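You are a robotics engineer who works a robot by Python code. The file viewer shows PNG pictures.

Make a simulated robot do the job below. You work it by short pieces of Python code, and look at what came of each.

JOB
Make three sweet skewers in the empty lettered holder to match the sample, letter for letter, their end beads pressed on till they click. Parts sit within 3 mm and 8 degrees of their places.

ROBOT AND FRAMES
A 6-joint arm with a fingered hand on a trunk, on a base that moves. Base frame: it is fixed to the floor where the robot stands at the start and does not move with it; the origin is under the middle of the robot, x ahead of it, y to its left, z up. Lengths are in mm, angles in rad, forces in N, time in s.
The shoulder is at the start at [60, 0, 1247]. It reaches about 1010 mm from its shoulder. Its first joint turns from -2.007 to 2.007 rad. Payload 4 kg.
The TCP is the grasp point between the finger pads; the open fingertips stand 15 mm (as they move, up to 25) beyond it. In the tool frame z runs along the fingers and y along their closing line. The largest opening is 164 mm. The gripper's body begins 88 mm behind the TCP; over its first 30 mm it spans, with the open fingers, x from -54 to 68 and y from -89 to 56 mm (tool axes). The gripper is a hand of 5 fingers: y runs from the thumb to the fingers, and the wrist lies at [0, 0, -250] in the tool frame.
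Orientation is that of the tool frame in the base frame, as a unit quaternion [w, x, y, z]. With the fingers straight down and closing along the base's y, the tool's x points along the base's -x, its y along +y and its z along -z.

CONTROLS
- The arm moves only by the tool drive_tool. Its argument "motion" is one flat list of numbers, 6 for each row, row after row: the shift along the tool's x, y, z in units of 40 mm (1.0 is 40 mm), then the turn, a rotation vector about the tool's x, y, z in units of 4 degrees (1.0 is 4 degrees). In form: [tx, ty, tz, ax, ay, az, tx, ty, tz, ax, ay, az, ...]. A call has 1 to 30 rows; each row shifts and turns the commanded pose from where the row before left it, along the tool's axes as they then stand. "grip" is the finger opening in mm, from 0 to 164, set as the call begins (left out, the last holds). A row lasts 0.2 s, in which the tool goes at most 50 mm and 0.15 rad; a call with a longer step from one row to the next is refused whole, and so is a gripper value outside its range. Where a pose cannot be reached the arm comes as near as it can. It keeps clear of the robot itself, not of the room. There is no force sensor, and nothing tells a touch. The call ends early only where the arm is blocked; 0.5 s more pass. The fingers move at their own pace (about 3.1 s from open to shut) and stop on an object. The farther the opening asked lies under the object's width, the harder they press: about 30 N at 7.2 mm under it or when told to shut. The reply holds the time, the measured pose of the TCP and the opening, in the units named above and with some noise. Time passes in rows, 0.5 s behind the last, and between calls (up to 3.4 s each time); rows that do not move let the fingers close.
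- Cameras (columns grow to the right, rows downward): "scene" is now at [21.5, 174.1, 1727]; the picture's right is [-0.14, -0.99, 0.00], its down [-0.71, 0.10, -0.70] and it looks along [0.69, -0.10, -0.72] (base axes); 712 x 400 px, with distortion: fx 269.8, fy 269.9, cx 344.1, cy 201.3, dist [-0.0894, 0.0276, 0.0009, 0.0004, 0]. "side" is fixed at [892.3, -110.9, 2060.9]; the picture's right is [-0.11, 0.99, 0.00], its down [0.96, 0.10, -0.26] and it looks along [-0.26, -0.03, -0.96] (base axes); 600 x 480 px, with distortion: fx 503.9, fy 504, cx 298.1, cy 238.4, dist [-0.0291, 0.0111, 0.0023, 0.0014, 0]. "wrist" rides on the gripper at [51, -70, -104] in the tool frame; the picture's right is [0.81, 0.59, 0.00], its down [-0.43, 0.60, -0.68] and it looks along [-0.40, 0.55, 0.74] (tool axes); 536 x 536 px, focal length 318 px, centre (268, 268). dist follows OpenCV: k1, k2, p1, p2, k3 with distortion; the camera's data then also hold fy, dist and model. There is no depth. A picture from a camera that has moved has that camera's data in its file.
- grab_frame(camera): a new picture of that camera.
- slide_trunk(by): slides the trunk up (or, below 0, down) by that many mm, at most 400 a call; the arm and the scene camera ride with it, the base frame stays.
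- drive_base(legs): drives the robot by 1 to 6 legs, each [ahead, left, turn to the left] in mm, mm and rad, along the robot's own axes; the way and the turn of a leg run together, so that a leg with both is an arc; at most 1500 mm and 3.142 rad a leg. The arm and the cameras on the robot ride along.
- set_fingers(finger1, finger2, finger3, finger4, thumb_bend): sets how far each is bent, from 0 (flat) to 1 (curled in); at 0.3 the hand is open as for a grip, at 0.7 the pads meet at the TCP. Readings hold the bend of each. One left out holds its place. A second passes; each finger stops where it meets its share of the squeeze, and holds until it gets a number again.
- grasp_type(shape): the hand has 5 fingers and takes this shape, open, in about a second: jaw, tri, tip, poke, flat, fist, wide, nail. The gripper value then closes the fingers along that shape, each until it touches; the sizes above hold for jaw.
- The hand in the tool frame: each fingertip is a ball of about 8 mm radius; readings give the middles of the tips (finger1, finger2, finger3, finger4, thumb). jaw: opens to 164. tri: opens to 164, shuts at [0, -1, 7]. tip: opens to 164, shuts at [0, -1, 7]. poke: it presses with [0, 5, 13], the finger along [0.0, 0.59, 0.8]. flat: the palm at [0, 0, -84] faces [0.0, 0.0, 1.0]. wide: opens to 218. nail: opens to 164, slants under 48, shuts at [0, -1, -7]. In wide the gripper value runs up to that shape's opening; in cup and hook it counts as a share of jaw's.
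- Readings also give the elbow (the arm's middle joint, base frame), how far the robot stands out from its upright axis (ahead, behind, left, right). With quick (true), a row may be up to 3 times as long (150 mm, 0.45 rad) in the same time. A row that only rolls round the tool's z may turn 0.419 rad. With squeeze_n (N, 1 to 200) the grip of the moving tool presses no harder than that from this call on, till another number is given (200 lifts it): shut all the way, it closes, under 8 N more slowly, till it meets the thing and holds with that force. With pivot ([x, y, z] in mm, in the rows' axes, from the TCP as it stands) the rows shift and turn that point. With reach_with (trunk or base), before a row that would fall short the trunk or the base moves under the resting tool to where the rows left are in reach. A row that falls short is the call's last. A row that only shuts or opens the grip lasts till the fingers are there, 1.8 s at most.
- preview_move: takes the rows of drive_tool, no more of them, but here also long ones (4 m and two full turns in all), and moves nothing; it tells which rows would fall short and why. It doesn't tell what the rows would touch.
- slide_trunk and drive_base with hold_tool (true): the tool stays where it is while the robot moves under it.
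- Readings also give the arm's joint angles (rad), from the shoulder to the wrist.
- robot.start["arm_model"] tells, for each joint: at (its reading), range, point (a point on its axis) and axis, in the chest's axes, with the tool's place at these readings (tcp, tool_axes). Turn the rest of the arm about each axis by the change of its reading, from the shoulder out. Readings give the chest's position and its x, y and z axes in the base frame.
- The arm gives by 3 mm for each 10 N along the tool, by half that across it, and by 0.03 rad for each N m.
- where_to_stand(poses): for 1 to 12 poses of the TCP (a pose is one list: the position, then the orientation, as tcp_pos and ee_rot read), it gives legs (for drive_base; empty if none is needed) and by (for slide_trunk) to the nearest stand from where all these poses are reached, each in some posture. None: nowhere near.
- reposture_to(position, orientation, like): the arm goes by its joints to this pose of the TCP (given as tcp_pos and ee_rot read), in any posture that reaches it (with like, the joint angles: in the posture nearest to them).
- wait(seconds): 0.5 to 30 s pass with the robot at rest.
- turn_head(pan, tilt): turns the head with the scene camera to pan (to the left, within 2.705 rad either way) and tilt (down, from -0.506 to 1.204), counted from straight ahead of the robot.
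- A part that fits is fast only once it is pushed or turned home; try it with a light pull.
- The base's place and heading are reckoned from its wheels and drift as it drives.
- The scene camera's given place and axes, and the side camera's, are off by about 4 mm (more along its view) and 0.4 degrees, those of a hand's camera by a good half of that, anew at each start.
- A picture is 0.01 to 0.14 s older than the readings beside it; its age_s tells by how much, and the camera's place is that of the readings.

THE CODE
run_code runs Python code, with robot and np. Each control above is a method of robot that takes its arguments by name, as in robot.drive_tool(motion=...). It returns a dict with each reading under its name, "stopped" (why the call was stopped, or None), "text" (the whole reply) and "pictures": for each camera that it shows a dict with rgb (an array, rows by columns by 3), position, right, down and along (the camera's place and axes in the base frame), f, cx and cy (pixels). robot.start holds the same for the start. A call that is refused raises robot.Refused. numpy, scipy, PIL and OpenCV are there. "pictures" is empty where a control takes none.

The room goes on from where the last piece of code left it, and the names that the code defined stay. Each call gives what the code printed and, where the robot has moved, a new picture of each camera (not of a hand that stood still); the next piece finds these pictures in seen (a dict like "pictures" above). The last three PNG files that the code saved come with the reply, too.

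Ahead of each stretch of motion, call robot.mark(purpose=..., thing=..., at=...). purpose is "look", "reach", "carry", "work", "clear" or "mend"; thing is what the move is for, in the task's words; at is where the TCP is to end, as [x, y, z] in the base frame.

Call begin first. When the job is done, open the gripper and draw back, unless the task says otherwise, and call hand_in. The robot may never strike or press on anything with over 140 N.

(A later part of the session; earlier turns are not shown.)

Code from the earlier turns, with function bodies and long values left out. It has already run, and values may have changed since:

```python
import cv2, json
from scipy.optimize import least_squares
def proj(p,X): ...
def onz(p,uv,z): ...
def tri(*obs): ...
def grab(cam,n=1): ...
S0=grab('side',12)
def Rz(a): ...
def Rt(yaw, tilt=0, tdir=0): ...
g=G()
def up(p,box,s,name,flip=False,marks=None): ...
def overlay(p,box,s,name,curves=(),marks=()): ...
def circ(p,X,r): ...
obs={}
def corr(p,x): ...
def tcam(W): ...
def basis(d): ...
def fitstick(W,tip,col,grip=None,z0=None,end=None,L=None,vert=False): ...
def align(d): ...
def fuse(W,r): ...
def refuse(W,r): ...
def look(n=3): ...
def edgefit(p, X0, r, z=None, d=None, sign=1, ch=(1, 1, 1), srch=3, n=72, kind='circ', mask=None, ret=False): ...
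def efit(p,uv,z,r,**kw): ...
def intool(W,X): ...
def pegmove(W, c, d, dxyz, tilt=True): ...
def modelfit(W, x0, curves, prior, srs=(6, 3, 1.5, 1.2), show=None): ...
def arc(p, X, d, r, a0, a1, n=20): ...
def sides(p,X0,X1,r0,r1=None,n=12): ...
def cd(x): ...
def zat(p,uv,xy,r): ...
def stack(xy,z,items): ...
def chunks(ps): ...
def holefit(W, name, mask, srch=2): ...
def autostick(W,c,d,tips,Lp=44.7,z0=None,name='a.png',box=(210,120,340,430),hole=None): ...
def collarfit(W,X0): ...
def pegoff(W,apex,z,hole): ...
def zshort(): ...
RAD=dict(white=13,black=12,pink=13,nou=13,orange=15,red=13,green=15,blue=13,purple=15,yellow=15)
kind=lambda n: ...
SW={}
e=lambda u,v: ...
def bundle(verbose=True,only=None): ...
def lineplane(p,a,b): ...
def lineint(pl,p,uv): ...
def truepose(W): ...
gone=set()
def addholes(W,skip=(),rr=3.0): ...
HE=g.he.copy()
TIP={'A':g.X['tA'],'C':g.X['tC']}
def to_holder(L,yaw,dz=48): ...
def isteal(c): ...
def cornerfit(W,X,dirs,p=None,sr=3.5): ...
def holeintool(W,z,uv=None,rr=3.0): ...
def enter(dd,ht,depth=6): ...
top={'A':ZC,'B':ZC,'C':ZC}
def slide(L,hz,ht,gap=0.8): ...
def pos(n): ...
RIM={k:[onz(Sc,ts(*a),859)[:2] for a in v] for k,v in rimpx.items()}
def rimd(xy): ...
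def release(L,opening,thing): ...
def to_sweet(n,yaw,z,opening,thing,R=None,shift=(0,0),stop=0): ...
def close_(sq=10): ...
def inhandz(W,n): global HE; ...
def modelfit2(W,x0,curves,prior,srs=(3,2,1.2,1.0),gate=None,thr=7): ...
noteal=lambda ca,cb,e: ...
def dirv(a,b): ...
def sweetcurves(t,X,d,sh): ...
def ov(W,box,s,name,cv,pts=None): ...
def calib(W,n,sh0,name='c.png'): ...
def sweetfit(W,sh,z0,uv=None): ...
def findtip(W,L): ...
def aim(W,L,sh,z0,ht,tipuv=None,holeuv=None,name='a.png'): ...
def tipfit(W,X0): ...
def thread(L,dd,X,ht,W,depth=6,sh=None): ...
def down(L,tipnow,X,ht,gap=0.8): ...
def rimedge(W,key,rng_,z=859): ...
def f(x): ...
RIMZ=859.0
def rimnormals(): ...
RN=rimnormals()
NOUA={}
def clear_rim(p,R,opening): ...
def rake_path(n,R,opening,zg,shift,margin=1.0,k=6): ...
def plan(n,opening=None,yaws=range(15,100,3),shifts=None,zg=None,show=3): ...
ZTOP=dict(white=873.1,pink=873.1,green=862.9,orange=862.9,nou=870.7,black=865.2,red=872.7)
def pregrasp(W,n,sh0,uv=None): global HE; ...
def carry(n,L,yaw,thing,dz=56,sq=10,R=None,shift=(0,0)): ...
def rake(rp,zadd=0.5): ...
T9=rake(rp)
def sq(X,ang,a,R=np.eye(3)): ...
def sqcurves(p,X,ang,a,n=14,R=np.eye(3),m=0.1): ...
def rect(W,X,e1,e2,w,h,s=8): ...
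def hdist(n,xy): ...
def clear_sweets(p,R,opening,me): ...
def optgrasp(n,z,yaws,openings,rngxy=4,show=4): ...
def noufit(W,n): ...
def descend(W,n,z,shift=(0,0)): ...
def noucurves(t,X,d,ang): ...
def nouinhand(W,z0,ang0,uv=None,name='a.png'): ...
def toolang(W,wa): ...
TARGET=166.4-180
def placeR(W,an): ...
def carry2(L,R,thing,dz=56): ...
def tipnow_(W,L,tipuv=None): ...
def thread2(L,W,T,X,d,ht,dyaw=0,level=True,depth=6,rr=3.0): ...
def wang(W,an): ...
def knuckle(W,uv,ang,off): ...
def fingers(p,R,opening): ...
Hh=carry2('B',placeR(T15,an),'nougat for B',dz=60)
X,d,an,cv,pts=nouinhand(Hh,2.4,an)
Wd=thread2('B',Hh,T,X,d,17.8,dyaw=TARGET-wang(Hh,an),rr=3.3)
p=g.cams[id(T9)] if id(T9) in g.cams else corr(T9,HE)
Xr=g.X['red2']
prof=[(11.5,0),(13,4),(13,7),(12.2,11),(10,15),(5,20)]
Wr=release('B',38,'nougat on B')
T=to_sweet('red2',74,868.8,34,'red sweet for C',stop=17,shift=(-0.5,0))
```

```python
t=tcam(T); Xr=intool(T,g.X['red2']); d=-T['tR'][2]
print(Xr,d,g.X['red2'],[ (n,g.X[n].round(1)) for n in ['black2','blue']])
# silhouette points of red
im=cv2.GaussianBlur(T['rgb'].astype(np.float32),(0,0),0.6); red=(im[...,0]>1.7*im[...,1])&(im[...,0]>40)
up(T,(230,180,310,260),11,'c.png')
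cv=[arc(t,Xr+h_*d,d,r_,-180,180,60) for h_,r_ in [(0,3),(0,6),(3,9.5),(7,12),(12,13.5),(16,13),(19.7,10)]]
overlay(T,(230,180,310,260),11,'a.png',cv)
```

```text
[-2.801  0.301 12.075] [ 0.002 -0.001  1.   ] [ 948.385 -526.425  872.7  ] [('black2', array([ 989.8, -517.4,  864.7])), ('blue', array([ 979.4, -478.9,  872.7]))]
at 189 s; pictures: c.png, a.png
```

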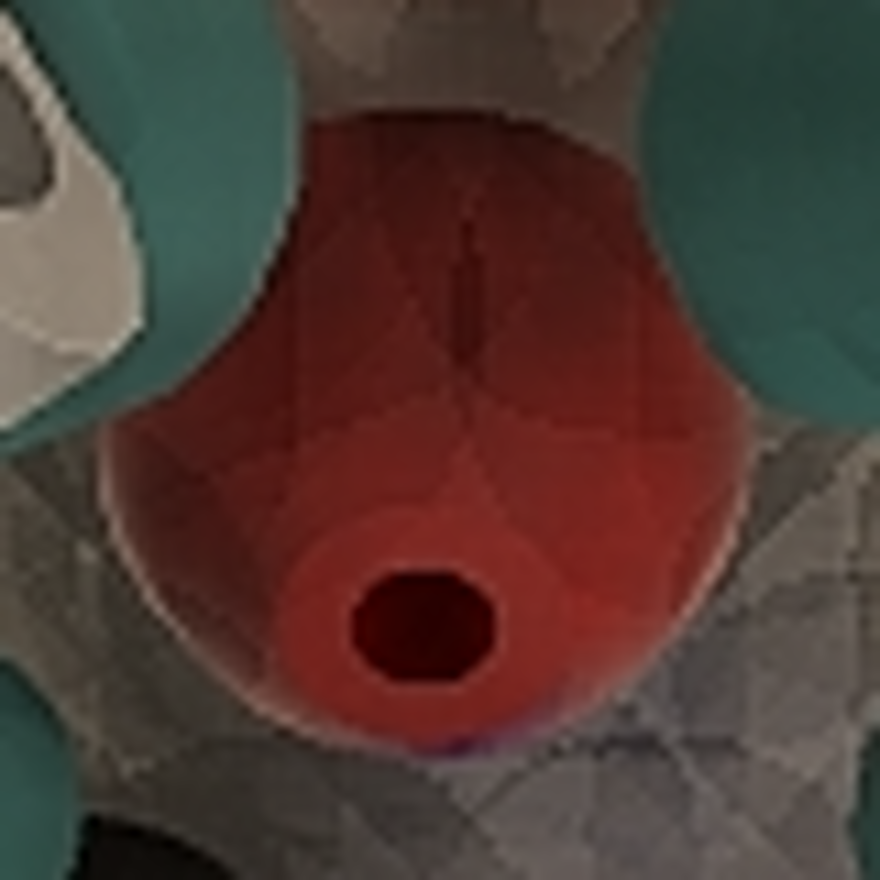

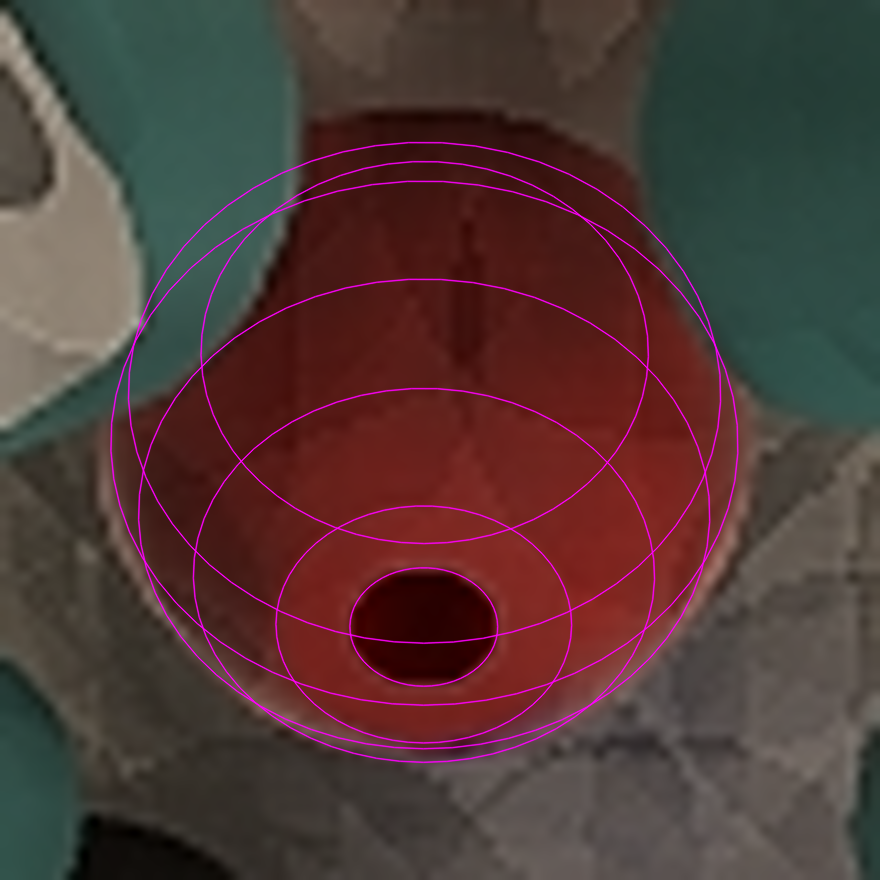

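```python
from scipy.spatial import ConvexHull
from scipy.interpolate import PchipInterpolator
def silh(t,X,d,hs,rs,angs):
    f=PchipInterpolator(hs,rs); hh=np.linspace(hs[0],hs[-1],28)
    P=np.vstack([arc(t,X+h_*d,d,float(f(h_)),-180,177,120) for h_ in hh]); c=proj(t,X+0.55*hs[-1]*d)
    eq=ConvexHull(P).equations; u=np.c_[np.cos(angs),np.sin(angs)]
    den=u@eq[:,:2].T; num=-(eq[:,:2]@c+eq[:,2]); s=np.where(den>1e-9,num/np.maximum(den,1e-9),1e9).min(1)
    return c+u*s[:,None]
cm=g.cams[id(T)]; o=np.array([268.03,236.58])
print(len(obs['red2']),[ (onz(g.cams[id(a[0])],a[1],873.2).round(1)) for a in obs['red2']],onz(cm,o,873.2).round(1))
```

```text
3 [array([ 946.6, -525.1,  873.2]), array([ 947.6, -526.3,  873.2]), array([ 947.6, -526.4,  873.2])] [ 948.1 -526.7  873.2]
at 189 s; pictures: none, as the robot has not moved
```

```python
print(tri(*[(g.cams[id(a[0])],a[1]) for a in obs['red2']],(cm,o)))
print([(g.cams[id(a[0])]['position'].round(0)) for a in obs['red2']])
ZTOP['red']=873.0; g.X['red2']=onz(cm,o,873.0); Xr=intool(T,g.X['red2'])
HS=np.array([0,2.5,6,10,14,18,20.]); ANG=np.radians(np.arange(0,360,4.))
r0=np.array([6,9.3,12,13.6,14,13.6,12.])
cvf=lambda x:[silh(t,Xr,d,HS,x,ANG)]
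x,res,pts=modelfit2(T,r0,cvf,lambda x:np.r_[(x-r0)/np.array([.3,1,1,1,.5,.5,.5]),np.diff(x-r0,2)/0.5],gate=lambda ca,cb,e:~(isteal(ca)|isteal(cb)),srs=(2.5,1.5,1.2))
print(x,res,len(pts)); RS=x.copy(); ov(T,(230,180,310,260),11,'a.png',cvf(x)+[arc(t,Xr,d,3,-180,180,40)],pts)
print(g.X['red2'])
optgrasp('red2',868.7,[74],[34],rngxy=2)
```

```text
(array([ 947.365, -526.144,  873.198]), [1.2, 0.2, 0.3, 0.9])
[array([ 889., -105., 2058.]), array([ 774., -503.,  977.]), array([ 786., -503.,  971.])]
[ 5.965  8.753 11.677 13.563 13.563 13.383 12.002] 0.16368670640872798 61
[ 948.206 -526.562  873.   ]
red2 (0.8, 74, 34, [-1.0, 1.0], 'self 1.9 nb 0.9 rim 4.2')
at 189 s; pictures: a.png
```

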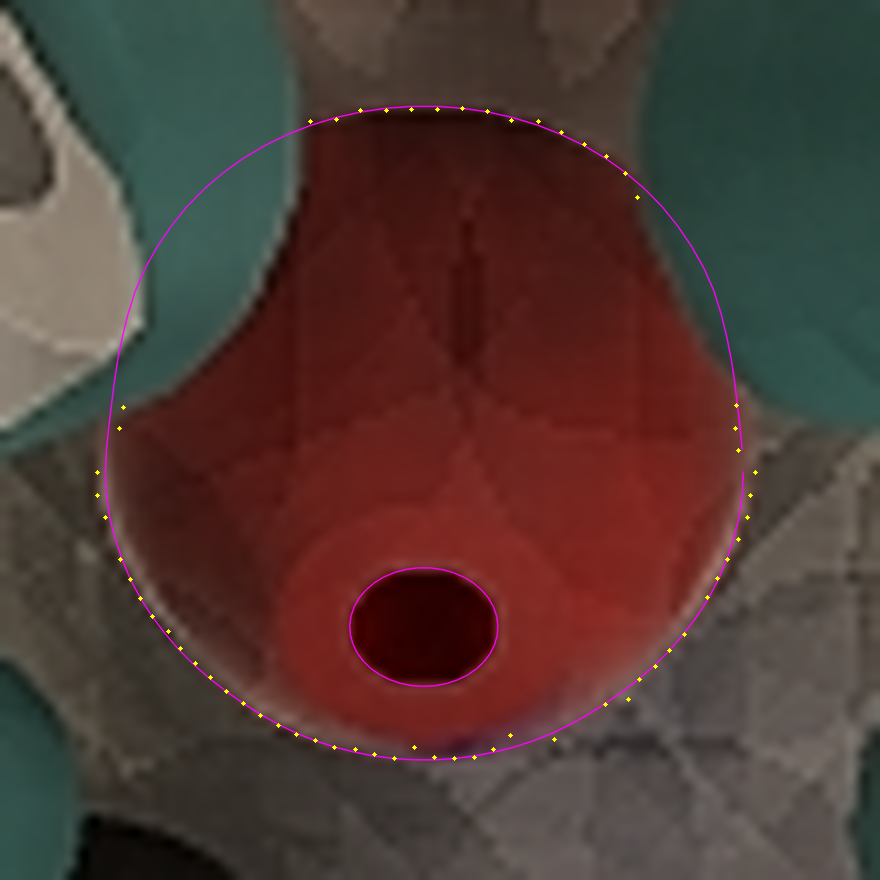

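```python
T2=descend(T,'red2',868.7,shift=(-1,0.6))
print(truepose(T2)[0], intool(T2,g.X['red2']))
up(T2,(170,150,380,360),4,'a.png')
```

```text
t 190.1 stop None tcp [ 948.  -527.4  868.7] err [-1.45  -2.644 -1.432] rot err deg [-0.129 -0.098 -0.212] gap 33.9 q [0.843, 1.169, 0.0, 1.093, 0.0, 0.874, -1.634] chest z 1246.6
  tips [[23.0, -8.1, 6.6], [13.8, 19.4, 5.5], [-14.1, 19.6, 6.6], [-24.2, -7.6, 6.0], [0.6, -25.1, 6.7]]
  cam-derived tcp [ 946.27 -526.29  869.7 ] minus cmd [-3.18 -1.54 -0.43] rot [-0.08 -0.15 -0.08]
Traceback (most recent call last):
  File "code89", line 2, in <module>
    print(truepose(T2)[0], intool(T2,g.X['red2']))
          ~~~~~~~~^^^^
  File "code47", line 3, in truepose
    c_=g.cams[id(W)]; t=tcam(W); R=Rof(c_).T@Rof(t); return c_['position']-R@t['position'],R
       ~~~~~~^^^^^^^
KeyError: 140399175411008
at 190 s; pictures: scene, wrist, side
```

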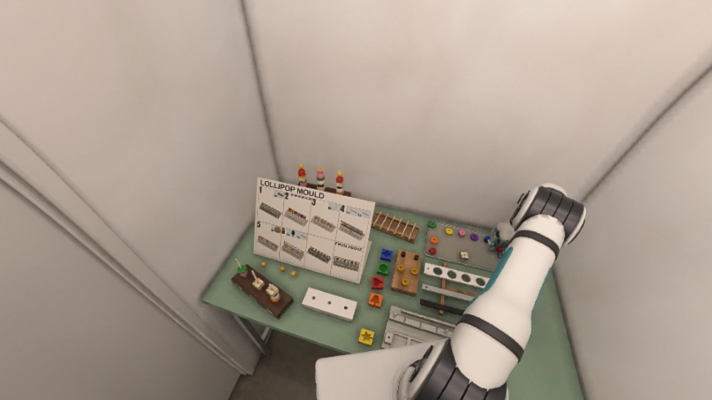

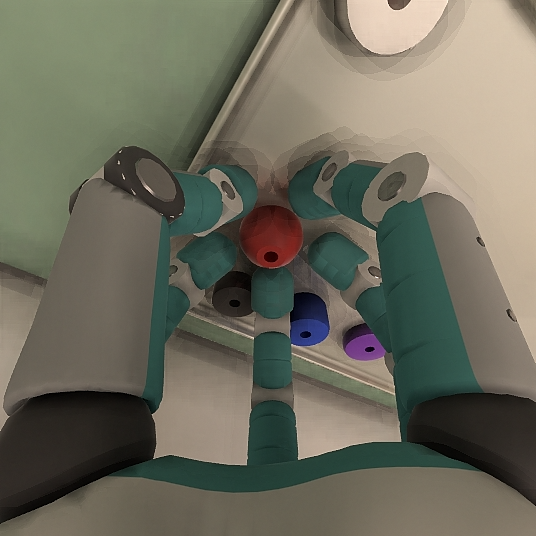

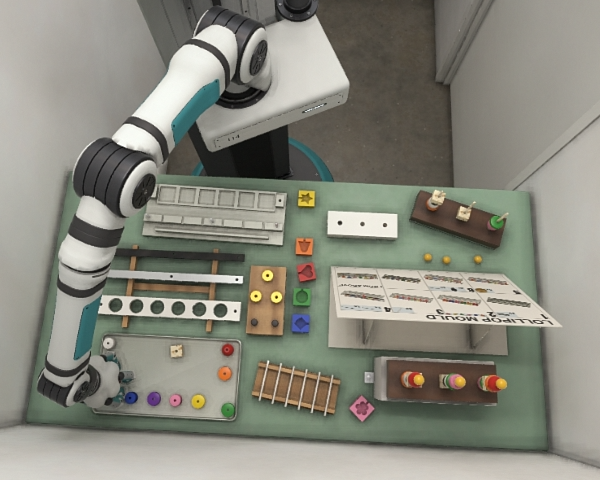

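```python
def redfit(W,z0,uv=None):
    t=tcam(W); h,_=holeintool(W,z0,uv,2.95); cen=np.mean(g.r['fingertips'],0)
    cv=lambda x:[arc(t,x[:3],dirv(*x[3:5]),2.95,-180,174,40),silh(t,x[:3],dirv(*x[3:5]),HS,RS,ANG)]
    def prior(x):
        d=dirv(*x[3:5]); gp=x[:3]+d*(cen[2]-x[2])/d[2]
        return np.r_[(gp[:2]-cen[:2])/0.7,(x[2]-z0)/1.0,x[3:5]/0.1]
    x,res,pts=modelfit2(W,np.r_[h,0,0],cv,prior,srs=(2.5,2,1.2,1.0),gate=lambda ca,cb,e:~(isteal(ca)&isteal(cb)))
    print('   sweet top',x[:3].round(2),'tilt deg',np.degrees(x[3:5]).round(1),'res %.2f n %d'%(res,len(pts)),'centroid',cen.round(1))
    return x[:3],dirv(*x[3:5]),cv(x),pts
Hh=carry('red2','C',57,'red sweet onto stick C',dz=56)
up(g.Wc,(220,160,330,300),7,'c.png'); up(Hh,(220,160,330,300),7,'b.png')
```

```text
t 191.0 stop None tcp [ 948.4 -527.2  869.1] err [-1.05  -2.444 -1.032] rot err deg [-0.016 -0.113 -0.212] gap 24.4 q [0.843, 1.169, 0.0, 1.091, 0.002, 0.876, -1.634] chest z 1246.6
  tips [[19.0, -6.3, 7.2], [11.8, 15.6, 7.5], [-11.6, 15.8, 6.8], [-20.4, -5.9, 6.8], [0.9, -21.2, 6.6]]
  cam-derived tcp [ 946.62 -526.08  870.09] minus cmd [-2.83 -1.32 -0.04] rot [-0.02 -0.17 -0.07]
t 196.9 stop None tcp [ 458.3  172.7 1053.5] err [-0.5    0.3   -1.454] rot err deg [ 0.22  -0.065 -0.102] gap 22.9 q [-0.759, 0.393, 0.0, 1.943, 0.002, 0.799, 0.264] chest z 1245.6
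  tips [[16.5, -6.3, 6.0], [10.4, 14.6, 6.5], [-10.8, 15.6, 6.8], [-18.9, -6.3, 5.9], [0.3, -19.9, 6.6]]
  cam-derived tcp [ 458.13  172.15 1054.36] minus cmd [-0.67 -0.25 -0.59] rot [ 0.25 -0.02 -0.01]
at 197 s; pictures: scene, wrist, side, c.png, b.png
```

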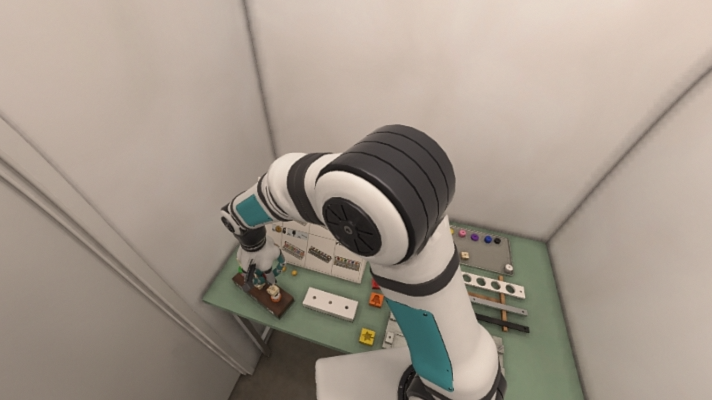

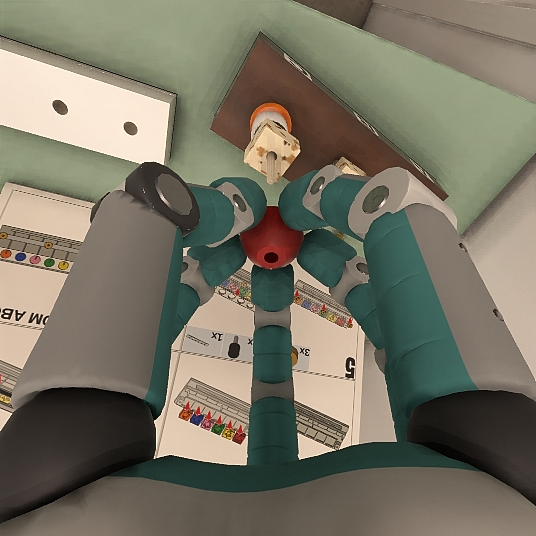

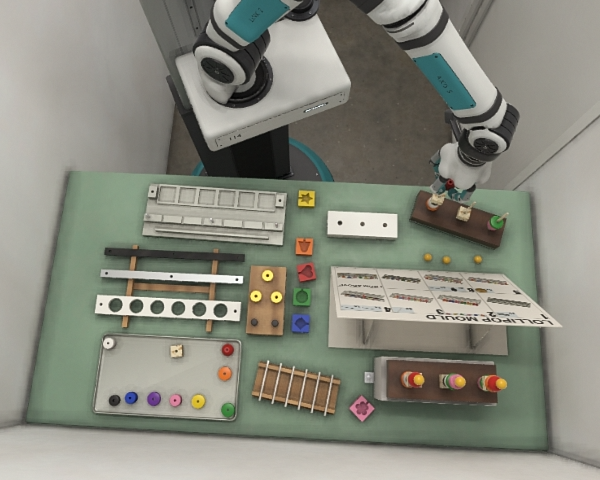

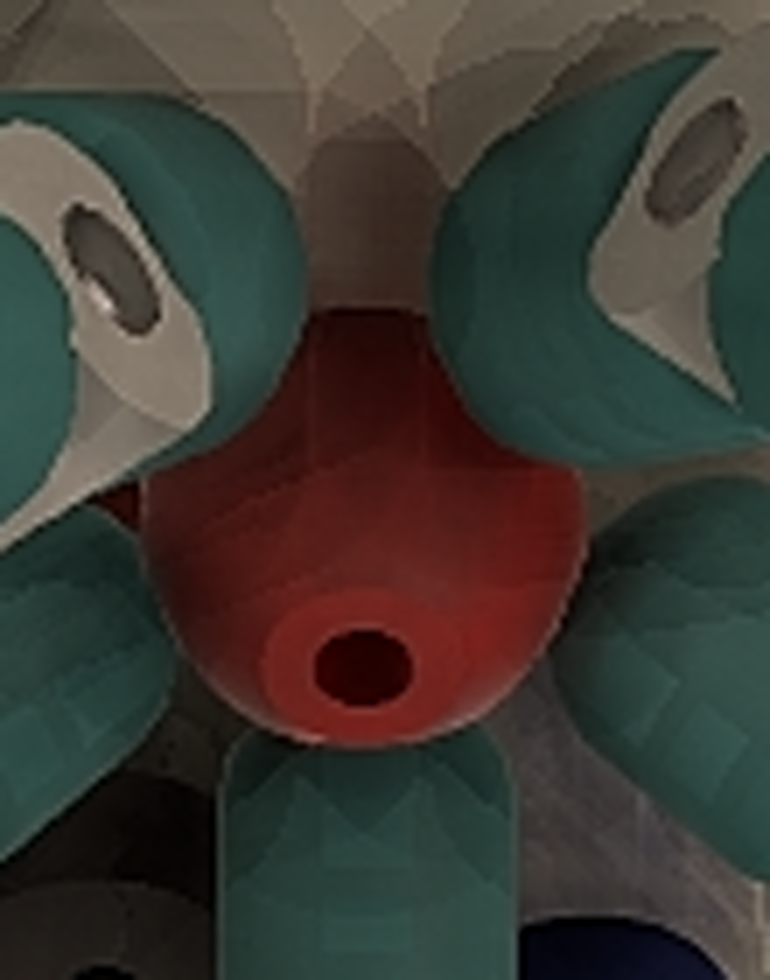

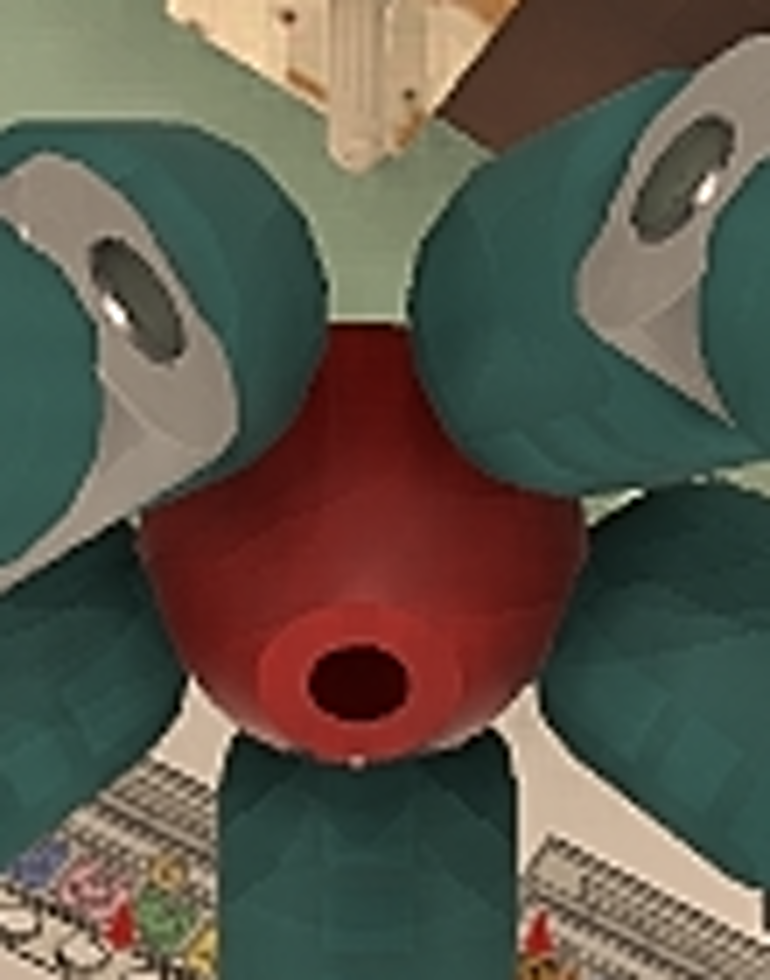

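```python
Tt,cv1=tipnow_(Hh,'C')
for z0 in (-4.0,-5.0,-6):
    X,d,cv2_,pts=redfit(Hh,z0); print((Tt-(Hh['tp']+Hh['tR']@(X+20*d))).round(2))
X,d,cv2_,pts=redfit(Hh,-4.8)
print(Tt,TIP['C']); ov(Hh,(220,160,330,300),8,'a.png',cv1+cv2_,pts)
```

```text
tip px [270.31 182.16] shift from guess [-0.19  0.11 -0.16  0.01] res 0.11 n 34/36
   hole px [270.73 257.26] r 2.89 res 0.09 n 59 tool [-0.93 -0.39 -4.  ]
   sweet top [-1.8   0.85 -2.26] tilt deg [2.1 1. ] res 0.17 n 90 centroid [-0.5 -0.5  6.4]
[ -2.83  -1.72 -38.13]
   hole px [270.71 257.23] r 2.86 res 0.09 n 59 tool [-0.43 -1.11 -5.  ]
   sweet top [-1.81  0.85 -2.24] tilt deg [2.1 1. ] res 0.17 n 87 centroid [-0.5 -0.5  6.4]
[ -2.84  -1.72 -38.12]
   hole px [270.71 257.26] r 2.83 res 0.08 n 59 tool [ 0.05 -1.81 -6.  ]
   sweet top [-1.87  0.94 -2.11] tilt deg [2.  1.1] res 0.19 n 90 centroid [-0.5 -0.5  6.4]
[ -2.98  -1.77 -37.98]
   hole px [270.7  257.29] r 2.87 res 0.08 n 59 tool [-0.55 -0.95 -4.8 ]
   sweet top [-1.85  0.91 -2.15] tilt deg [1.9 0.8] res 0.18 n 89 centroid [-0.5 -0.5  6.4]
[456.94  171.198 998.08 ] [457.8  172.4  998.52]
at 197 s; pictures: a.png
```

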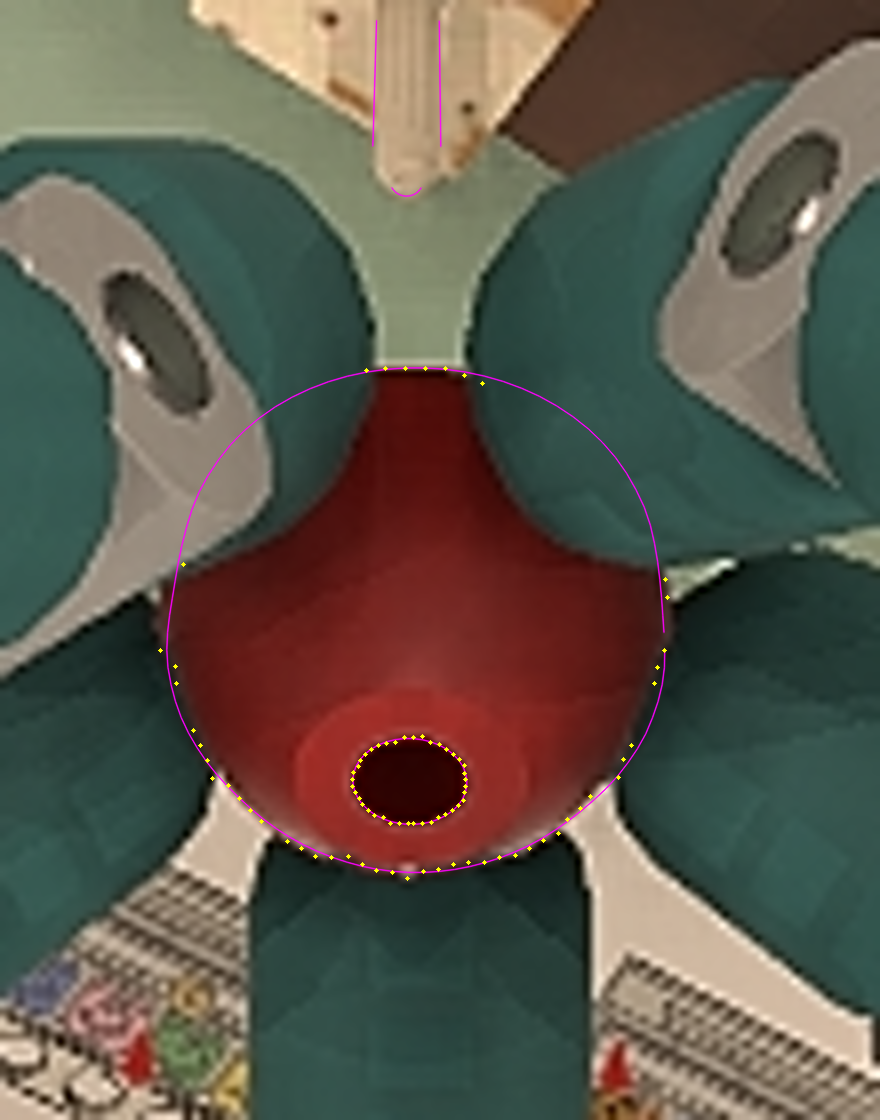

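```python
t2=tcam(T2); X2,_=holeintool(T2,-3.9,None,2.9); d2=-T2['tR'][2]
HS=np.array([0,2.5,6,9,12,15,18,20.]); r0=np.array([6,8.8,11.5,13.1,13.9,14,13.4,12.])
cvf=lambda x:[silh(t2,X2,d2,HS,x,ANG)]
x,res,pts=modelfit2(T2,r0,cvf,lambda x:np.r_[(x-r0)/np.array([.3,1,1,1,.5,.5,.5,.5]),np.diff(x-r0,2)/0.3],gate=lambda ca,cb,e:~(isteal(ca)&isteal(cb)),srs=(1.5,1.2,1.0))
print(x,res,len(pts)); RS=x.copy(); ov(T2,(230,190,315,280),10,'c.png',cvf(x)+[arc(t2,X2,d2,2.9,-180,180,40)],pts)
def tipcircle(tp=None):
    tp=np.array(g.r['fingertips'] if tp is None else tp); s=least_squares(lambda x:np.linalg.norm(tp[:,:2]-x[:2],axis=1)-x[2],[0,0,19]); return s.x,s.fun
print(tipcircle())
X,d,cv2_,pts=redfit(Hh,-4.3); print((Tt-(Hh['tp']+Hh['tR']@(X+20*d))).round(2)); ov(Hh,(230,190,315,280),10,'a.png',cv2_,pts)
```

```text
hole px [270.55 256.53] r 2.87 res 0.09 n 59 tool [-0.81 -0.68 -3.9 ]
[ 5.993  8.821 11.556 13.117 14.02  13.957 13.192 11.692] 0.11715854161088274 83
(array([-1.118, -0.66 , 18.898]), array([-0.399,  0.221,  0.026, -0.243,  0.395]))
   hole px [270.73 257.24] r 2.88 res 0.10 n 59 tool [-0.78 -0.61 -4.3 ]
   sweet top [-1.48  0.4  -2.89] tilt deg [1.5 0.3] res 0.17 n 93 centroid [-0.5 -0.5  6.4]
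[ -2.37  -1.2  -38.75]
at 197 s; pictures: c.png, a.png
```

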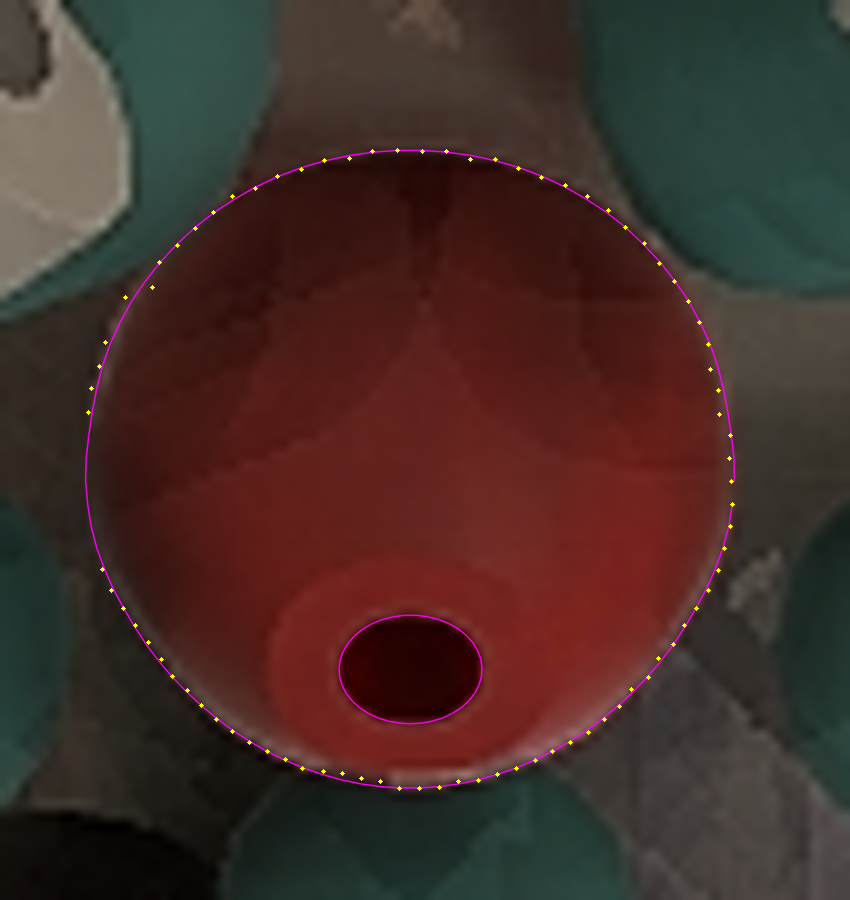

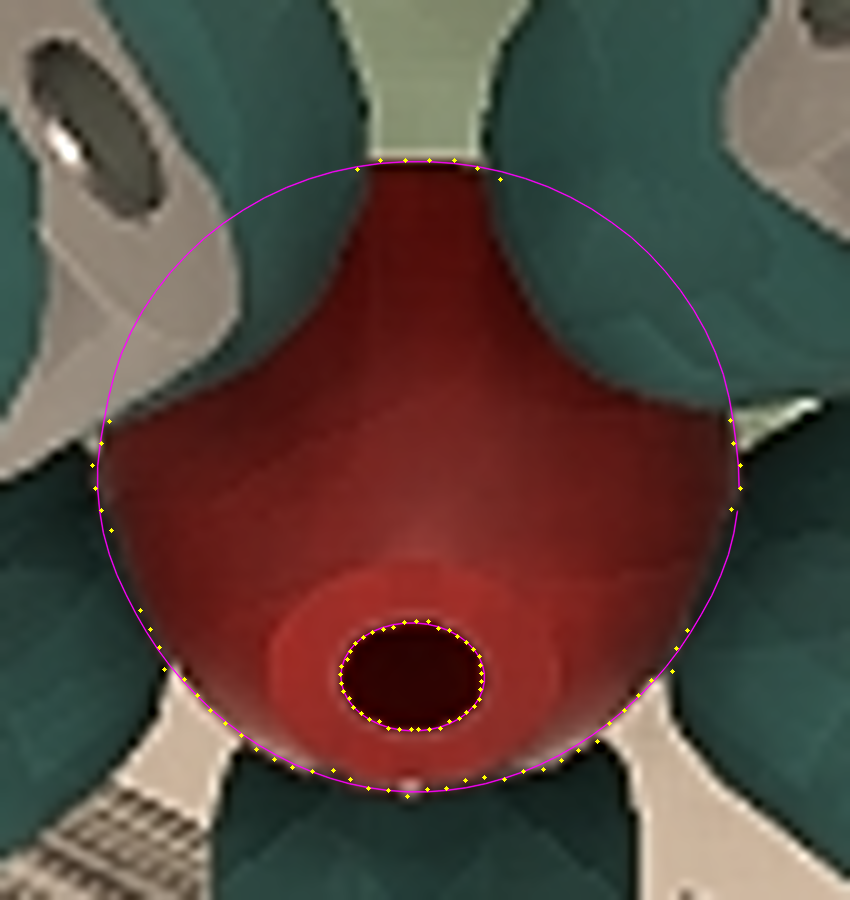

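```python
X,_=holeintool(Hh,-3.9,None,2.9); d=dirv(np.radians(1.0),np.radians(0.1))
dd=Tt-(Hh['tp']+Hh['tR']@(X+20*d)); print(dd)
Wd=thread('C',dd,X,20,Hh); print(top)
```

```text
hole px [270.74 257.24] r 2.90 res 0.10 n 59 tool [-0.97 -0.33 -3.9 ]
[ -1.647  -0.705 -39.752]
t 198.5 stop None tcp [ 456.6  171.6 1008.1] err [-0.553 -0.095 -1.102] rot err deg [ 0.22  -0.065 -0.102] gap 22.9 q [-0.763, 0.476, 0.0, 1.958, 0.002, 0.7, 0.267] chest z 1245.6
  tips [[16.5, -6.3, 6.0], [10.4, 14.6, 6.5], [-10.8, 15.6, 6.8], [-18.9, -6.3, 5.9], [0.3, -19.9, 6.6]]
  cam-derived tcp [ 456.42  171.27 1009.4 ] minus cmd [-0.74 -0.43  0.19] rot [ 0.2   0.01 -0.09]
   hole px [270.69 257.23] r 2.90 res 0.10 n 59 tool [-0.99 -0.35 -3.9 ]
   short by -0.5, sweet shifted 0.0
t 199.5 stop None tcp [456.9 172.  981.9] err [-0.527 -0.125 -0.7  ] rot err deg [ 0.22  -0.065 -0.102] gap 23.2 q [-0.763, 0.534, 0.0, 1.957, 0.002, 0.646, 0.265] chest z 1245.6
  tips [[16.5, -6.3, 6.0], [10.4, 14.6, 6.5], [-11.1, 15.0, 6.4], [-18.9, -6.3, 5.9], [0.1, -18.2, 6.9]]
  cam-derived tcp [455.7  171.19 982.05] minus cmd [-1.72 -0.94 -0.55] rot [ 0.18 -0.11 -0.04]
   seated; short by -0.6
{'A': 934.9, 'B': 922.6999999999999, 'C': 984.9}
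at 200 s; pictures: scene, wrist, side, b.png
```

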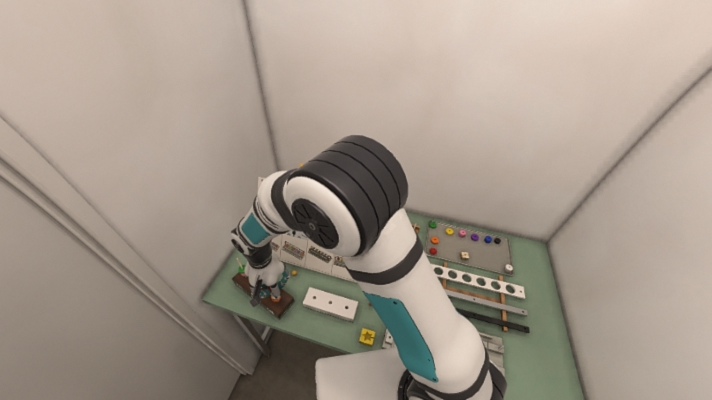

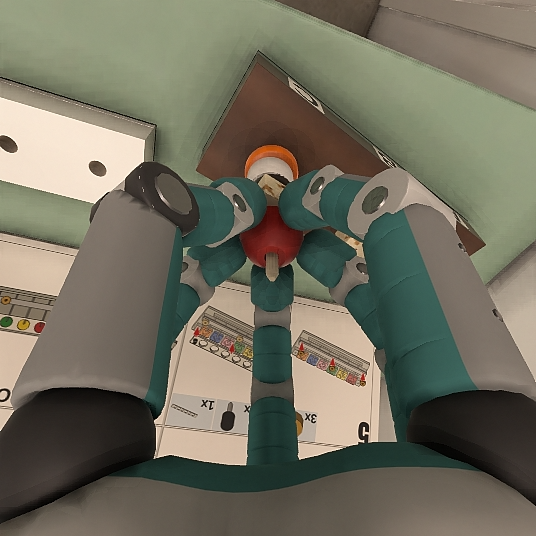

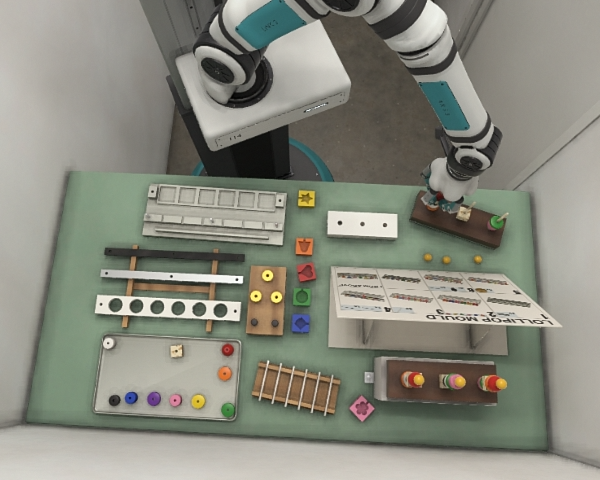

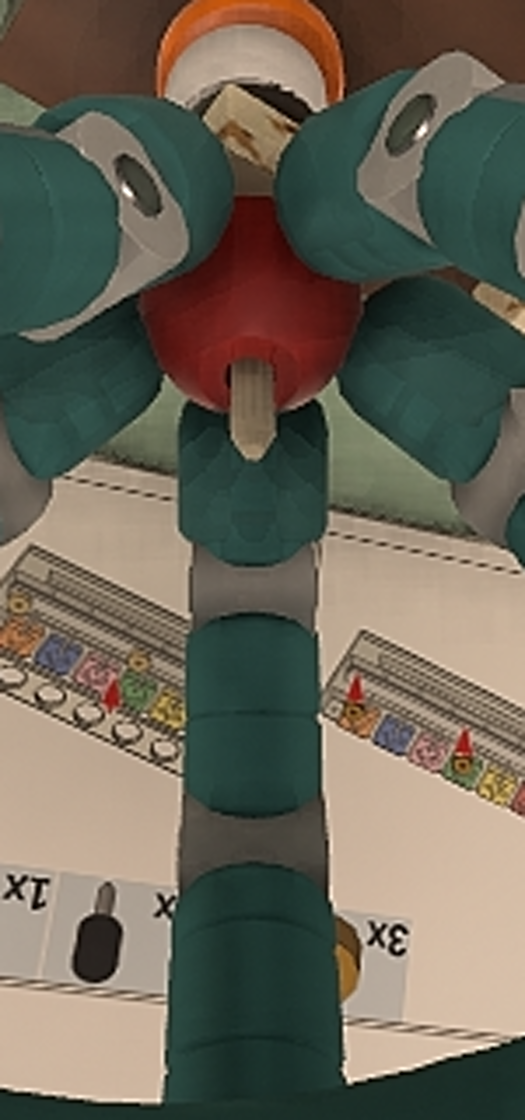

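```python
Sd=grab('side',3); Sc=grab('scene',3)
wc=g.p+np.array([0,0,250.])
def ring(p,c,r,n=60):
    a=np.linspace(0,2*np.pi,n); return proj(p,c+r*np.c_[np.cos(a),np.sin(a),0*a])
cs0=g.cams[id(S0)]
overlay(Sd,(410,70,550,220),7,'a.png',[ring(cs0,wc,r) for r in (2,55,70)]+[ring(cs0,g.p+[0,0,100],56)])
overlay(Sc,(205,180,325,320),7,'b.png',[ring(Sc,wc,r) for r in (2,55,70)]+[ring(Sc,g.p+[0,0,100],56)])
print(robot.start['arm_model'])
```

```text
{'at': [0.85748, 0.00995, 0.0, 2.10487, -0.00017, 1.02678, -2.42828], 'range': [[-1.95477, 1.95477], [-0.31416, 2.70526], [0.0, 0.0], [0.03491, 2.56563], [-2.86234, 2.86234], [-1.41372, 1.41372], [-3.00197, 3.00197]], 'point': [[59.5, 0.0, -99.6], [59.5, 0.0, 0.4], [60.1, -0.8, 106.2], [87.1, -32.1, 352.7], [172.8, -131.0, 319.1], [326.7, -308.9, 176.9], [326.7, -308.9, 106.9]], 'axis': [[0.0004, 0.0, -1.0], [0.7562, 0.6543, 0.0003], [0.0, 0.0, 0.0], [0.7562, 0.6543, 0.0003], [0.5601, -0.6471, -0.5173], [0.7562, 0.6544, 0.0002], [0.0004, -0.0001, -1.0]], 'slides': [False, False, False, False, False, False, False], 'tcp': [326.8, -308.9, -73.1], 'tool_axes': [[-1.0, -0.0001, -0.0004], [-0.0001, 1.0, -0.0001], [0.0004, -0.0001, -1.0]]}
at 200 s; pictures: a.png, b.png
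```

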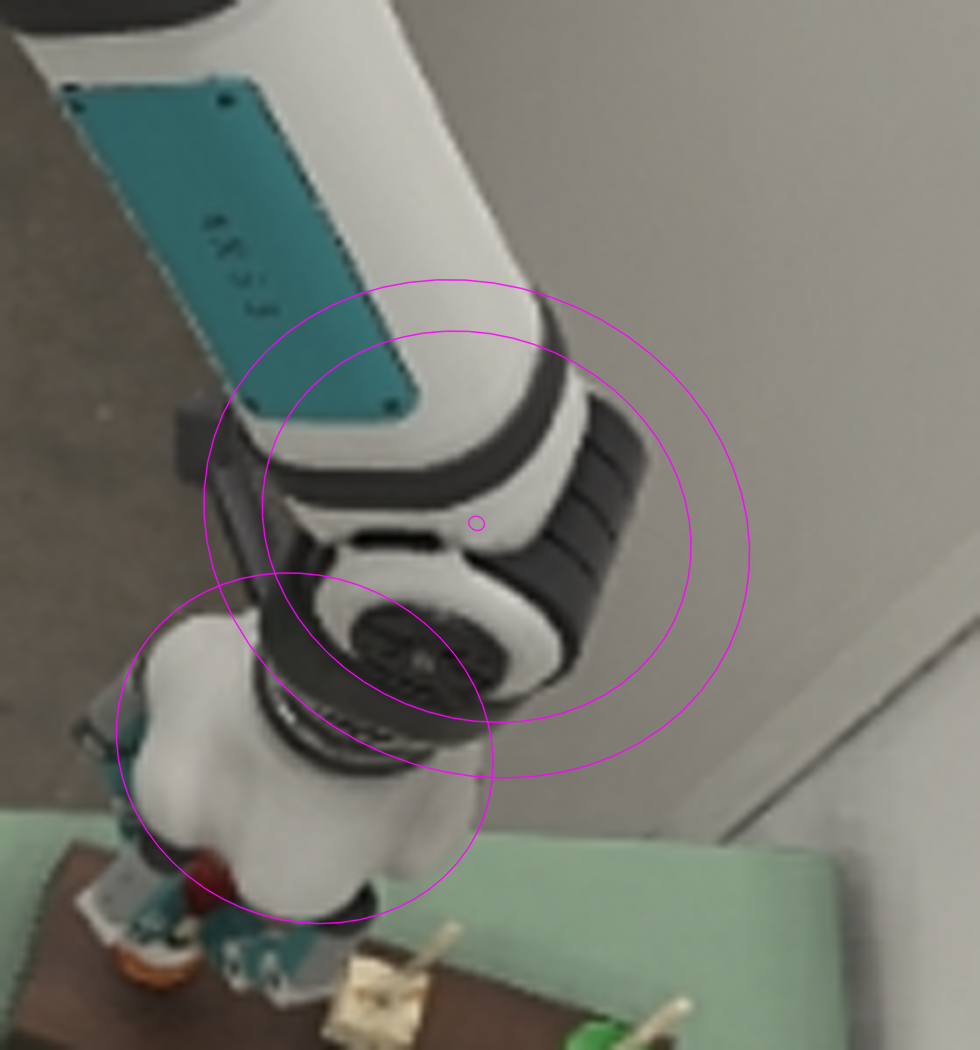

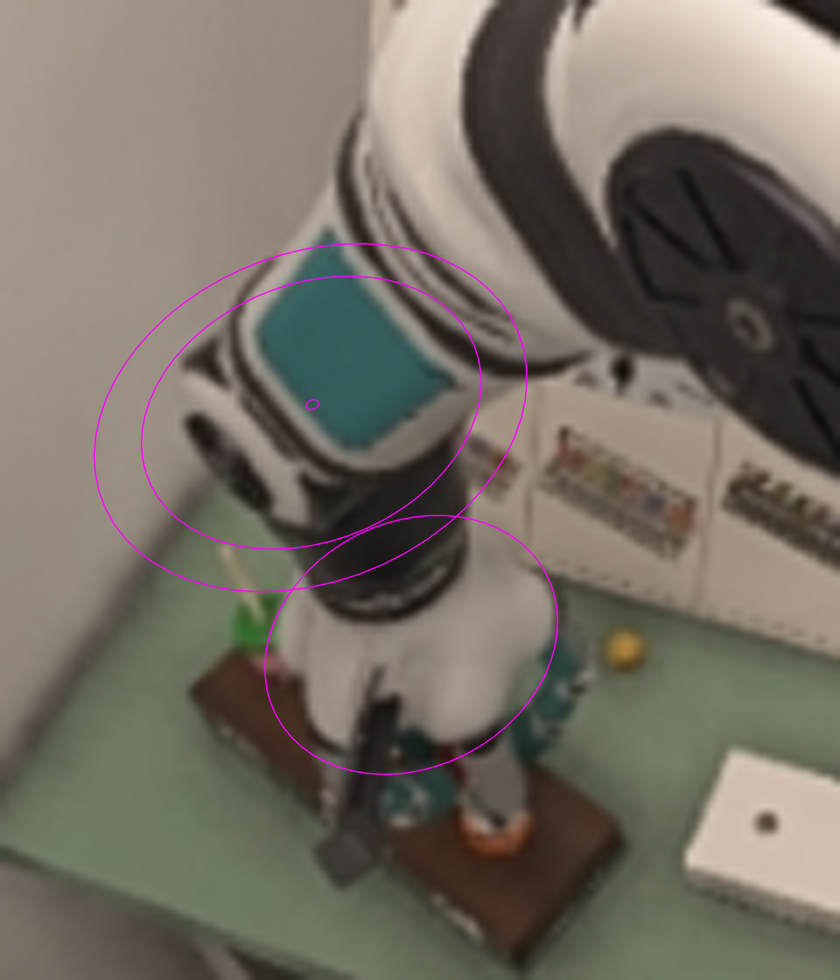

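```python
WN=np.array([-1,-0.048,0]); WN/=np.linalg.norm(WN); WP=np.array([1044,-505,0.])
def handballs(op):
    r=op/2+8; C=[];Rr=[]
    for a in np.radians([72,144,216,288,0]):
        u=np.array([np.sin(a),-np.cos(a),0])
        for rr,z,rad in [(r,6.5,8.4),(r+7.5,-1.5,9.3),(r+15.5,-9.5,9.8),(r+30,-42,11),(45,-90,11.5)]: C.append(u*rr+[0,0,z]); Rr.append(rad)
    C+=[np.array([0,0,-250.]),np.array([51,-70,-104.])]; Rr+=[56,25]
    return np.array(C),np.array(Rr)
TI=np.arange(0,25,5)
def clears(P,R,op,n,Xn=None):
    # P: (k,3) tcp positions. returns dict of clearances
    C,rad=handballs(op); Q=P[:,None]+(C@R.T)[None]; Xn=pos(n) if Xn is None else Xn
    def hd(m,Q,X):
        if kind(m)!='nou': return np.linalg.norm(Q[...,:2]-X[:2],axis=-1)-RAD[kind(m)]
        q=np.abs((Q[...,:2]-X[:2])@Rz(np.radians(NOUA[m]))[:2,:2])-12.8; return np.linalg.norm(np.maximum(q,0),axis=-1)
    o={}; o['me']=(hd(n,Q[:,TI],Xn)-8).min(1); nb=np.full(len(P),20.)
    for m in SW:
        if m==n or m in gone: continue
        X=pos(m)
        if np.linalg.norm(X[:2]-Xn[:2])>100: continue
        nb=np.minimum(nb,(np.hypot(np.maximum(hd(m,Q,X),0),np.maximum(Q[...,2]-X[2],0))-rad).min(1))
    o['nb']=nb; d_=np.min([(Q[...,:2]-RIM[k][0])@RN[k] for k in RIM],0)
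    o['rim']=(np.hypot(np.maximum(np.maximum(d_-2.5,-1.5-d_),0),np.maximum(Q[...,2]-RIMZ,0))-rad).min(1)
    o['wall']=((Q-WP)@WN-rad).min(1); o['floor']=(Q[...,2]-rad-853).min(1); o['zb']=Q[:,TI,2]
    return o
def search(n,yaws,tilts,tdirs,ops,zs,rng=10,ztop=None,show=8,st=1.):
    X=pos(n); gx=np.arange(-rng,rng+.1,st); D=np.array([[a,b] for a in gx for b in gx]); res=[]
    for yaw in yaws:
        for tl in tilts:
            for td in (tdirs if tl else [0]):
                R=Rt(yaw,tl,td)
                for op in ops:
                    Dk=D[np.linalg.norm(D,axis=1)<op/2-RAD[kind(n)]+4]
                    for z in zs:
                        P=np.c_[X[:2]+Dk-(R@[0,0,6.5])[:2],np.full(len(Dk),z)]; o=clears(P,R,op,n)
                        m=np.min([o['me']-0.3,o['nb'],o['rim']+0.3,o['wall']-1.5,o['floor']+1.5],0)
                        sc=np.minimum(m,2.2)-0.03*np.linalg.norm(Dk,axis=1)-0.04*tl-0.25*np.maximum(o['zb'].max(1)-X[2],0)-0.02*z
                        i=sc.argmax(); res.append((round(float(sc[i]+17.4),2),yaw,tl,td,op,z,Dk[i].tolist(),{k:(v[i].round(1).tolist()) for k,v in o.items()}))
    res.sort(key=lambda t:-t[0])
    for t in res[:show]: print(t)
    return res
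print(rimd(pos('black2')[:2]))
res=search('black2',range(15,111,6),[0,4,8],[3,40,70],[31,36,42,48],[869,871,873,875],rng=12,st=2)
```

```text
[151.259  27.148  45.481 279.419]
(0.18, 15, 4, 40, 42, 869, [-10.0, -2.0], {'me': 1.1, 'nb': 0.6, 'rim': 1.1, 'wall': 2.6, 'floor': -0.7, 'zb': [862.8, 864.5, 863.5, 861.1, 860.7]})
(0.18, 87, 4, 40, 42, 869, [-10.0, -2.0], {'me': 1.1, 'nb': 0.6, 'rim': 1.1, 'wall': 2.6, 'floor': -0.7, 'zb': [860.7, 862.8, 864.5, 863.5, 861.1]})
(0.17, 15, 4, 3, 48, 871, [-12.0, -4.0], {'me': 2.4, 'nb': 3.7, 'rim': 1.3, 'wall': 2.7, 'floor': 0.9, 'zb': [863.4, 866.0, 866.6, 864.3, 862.3]})
(0.17, 87, 4, 3, 48, 871, [-12.0, -4.0], {'me': 2.4, 'nb': 3.7, 'rim': 1.3, 'wall': 2.7, 'floor': 0.9, 'zb': [862.3, 863.4, 866.0, 866.6, 864.3]})
(0.1, 15, 4, 3, 42, 869, [-10.0, -2.0], {'me': 1.0, 'nb': 0.5, 'rim': 1.6, 'wall': 3.4, 'floor': -0.9, 'zb': [861.5, 863.9, 864.4, 862.3, 860.5]})
(0.1, 87, 4, 3, 42, 869, [-10.0, -2.0], {'me': 1.0, 'nb': 0.5, 'rim': 1.6, 'wall': 3.4, 'floor': -0.9, 'zb': [860.5, 861.5, 863.9, 864.4, 862.3]})
(-0.06, 15, 8, 3, 48, 873, [-10.0, -4.0], {'me': 3.1, 'nb': 2.1, 'rim': 2.3, 'wall': 4.5, 'floor': 0.8, 'zb': [864.3, 869.5, 870.6, 866.1, 862.2]})
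(-0.06, 87, 8, 3, 48, 873, [-10.0, -4.0], {'me': 3.1, 'nb': 2.1, 'rim': 2.3, 'wall': 4.5, 'floor': 0.8, 'zb': [862.2, 864.3, 869.5, 870.6, 866.1]})
at 200 s; pictures: none, as the robot has not moved
```

```python
for rng in (6,8,10):
    print(rng); res=search('black2',range(81,106,3),[3,5,8],[3,30,60,90],[34,37,40,43,46],[870,871,872,873],rng=rng,st=2,show=3)
```

```text
6
(-0.39, 93, 8, 3, 37, 871, [-6.0, -2.0], {'me': 1.3, 'nb': 1.0, 'rim': 2.4, 'wall': 3.3, 'floor': -0.3, 'zb': [861.1, 862.4, 866.7, 868.1, 864.6]})
(-0.44, 93, 8, 30, 37, 871, [-6.0, -2.0], {'me': 1.4, 'nb': 1.3, 'rim': 1.6, 'wall': 2.4, 'floor': -0.5, 'zb': [860.9, 864.0, 867.8, 867.2, 862.9]})
(-0.6, 96, 8, 3, 34, 870, [-4.0, -2.0], {'me': 1.4, 'nb': 1.3, 'rim': 0.9, 'wall': 1.9, 'floor': -1.1, 'zb': [860.3, 861.4, 865.5, 866.9, 863.7]})
8
(-0.19, 90, 5, 3, 40, 870, [-8.0, -2.0], {'me': 1.4, 'nb': 0.7, 'rim': 1.2, 'wall': 2.0, 'floor': -0.2, 'zb': [861.2, 862.2, 865.1, 865.8, 863.4]})
(-0.24, 90, 8, 3, 43, 872, [-8.0, -4.0], {'me': 1.9, 'nb': 2.1, 'rim': 3.4, 'wall': 3.6, 'floor': 0.2, 'zb': [861.6, 863.3, 868.1, 869.4, 865.3]})
(-0.39, 93, 8, 3, 37, 871, [-6.0, -2.0], {'me': 1.3, 'nb': 1.0, 'rim': 2.4, 'wall': 3.3, 'floor': -0.3, 'zb': [861.1, 862.4, 866.7, 868.1, 864.6]})
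10
(0.13, 87, 5, 3, 46, 870, [-10.0, -4.0], {'me': 2.2, 'nb': 1.8, 'rim': 1.3, 'wall': 2.5, 'floor': -0.5, 'zb': [860.9, 862.2, 865.3, 866.0, 863.2]})
(0.02, 90, 8, 3, 46, 873, [-10.0, -4.0], {'me': 2.5, 'nb': 3.7, 'rim': 3.1, 'wall': 4.2, 'floor': 1.0, 'zb': [862.4, 864.2, 869.3, 870.6, 866.3]})
(0.01, 90, 5, 3, 43, 870, [-10.0, -4.0], {'me': 1.2, 'nb': 3.0, 'rim': 1.8, 'wall': 2.7, 'floor': -0.4, 'zb': [861.0, 862.1, 865.1, 865.9, 863.4]})
at 200 s; pictures: none, as the robot has not moved
```

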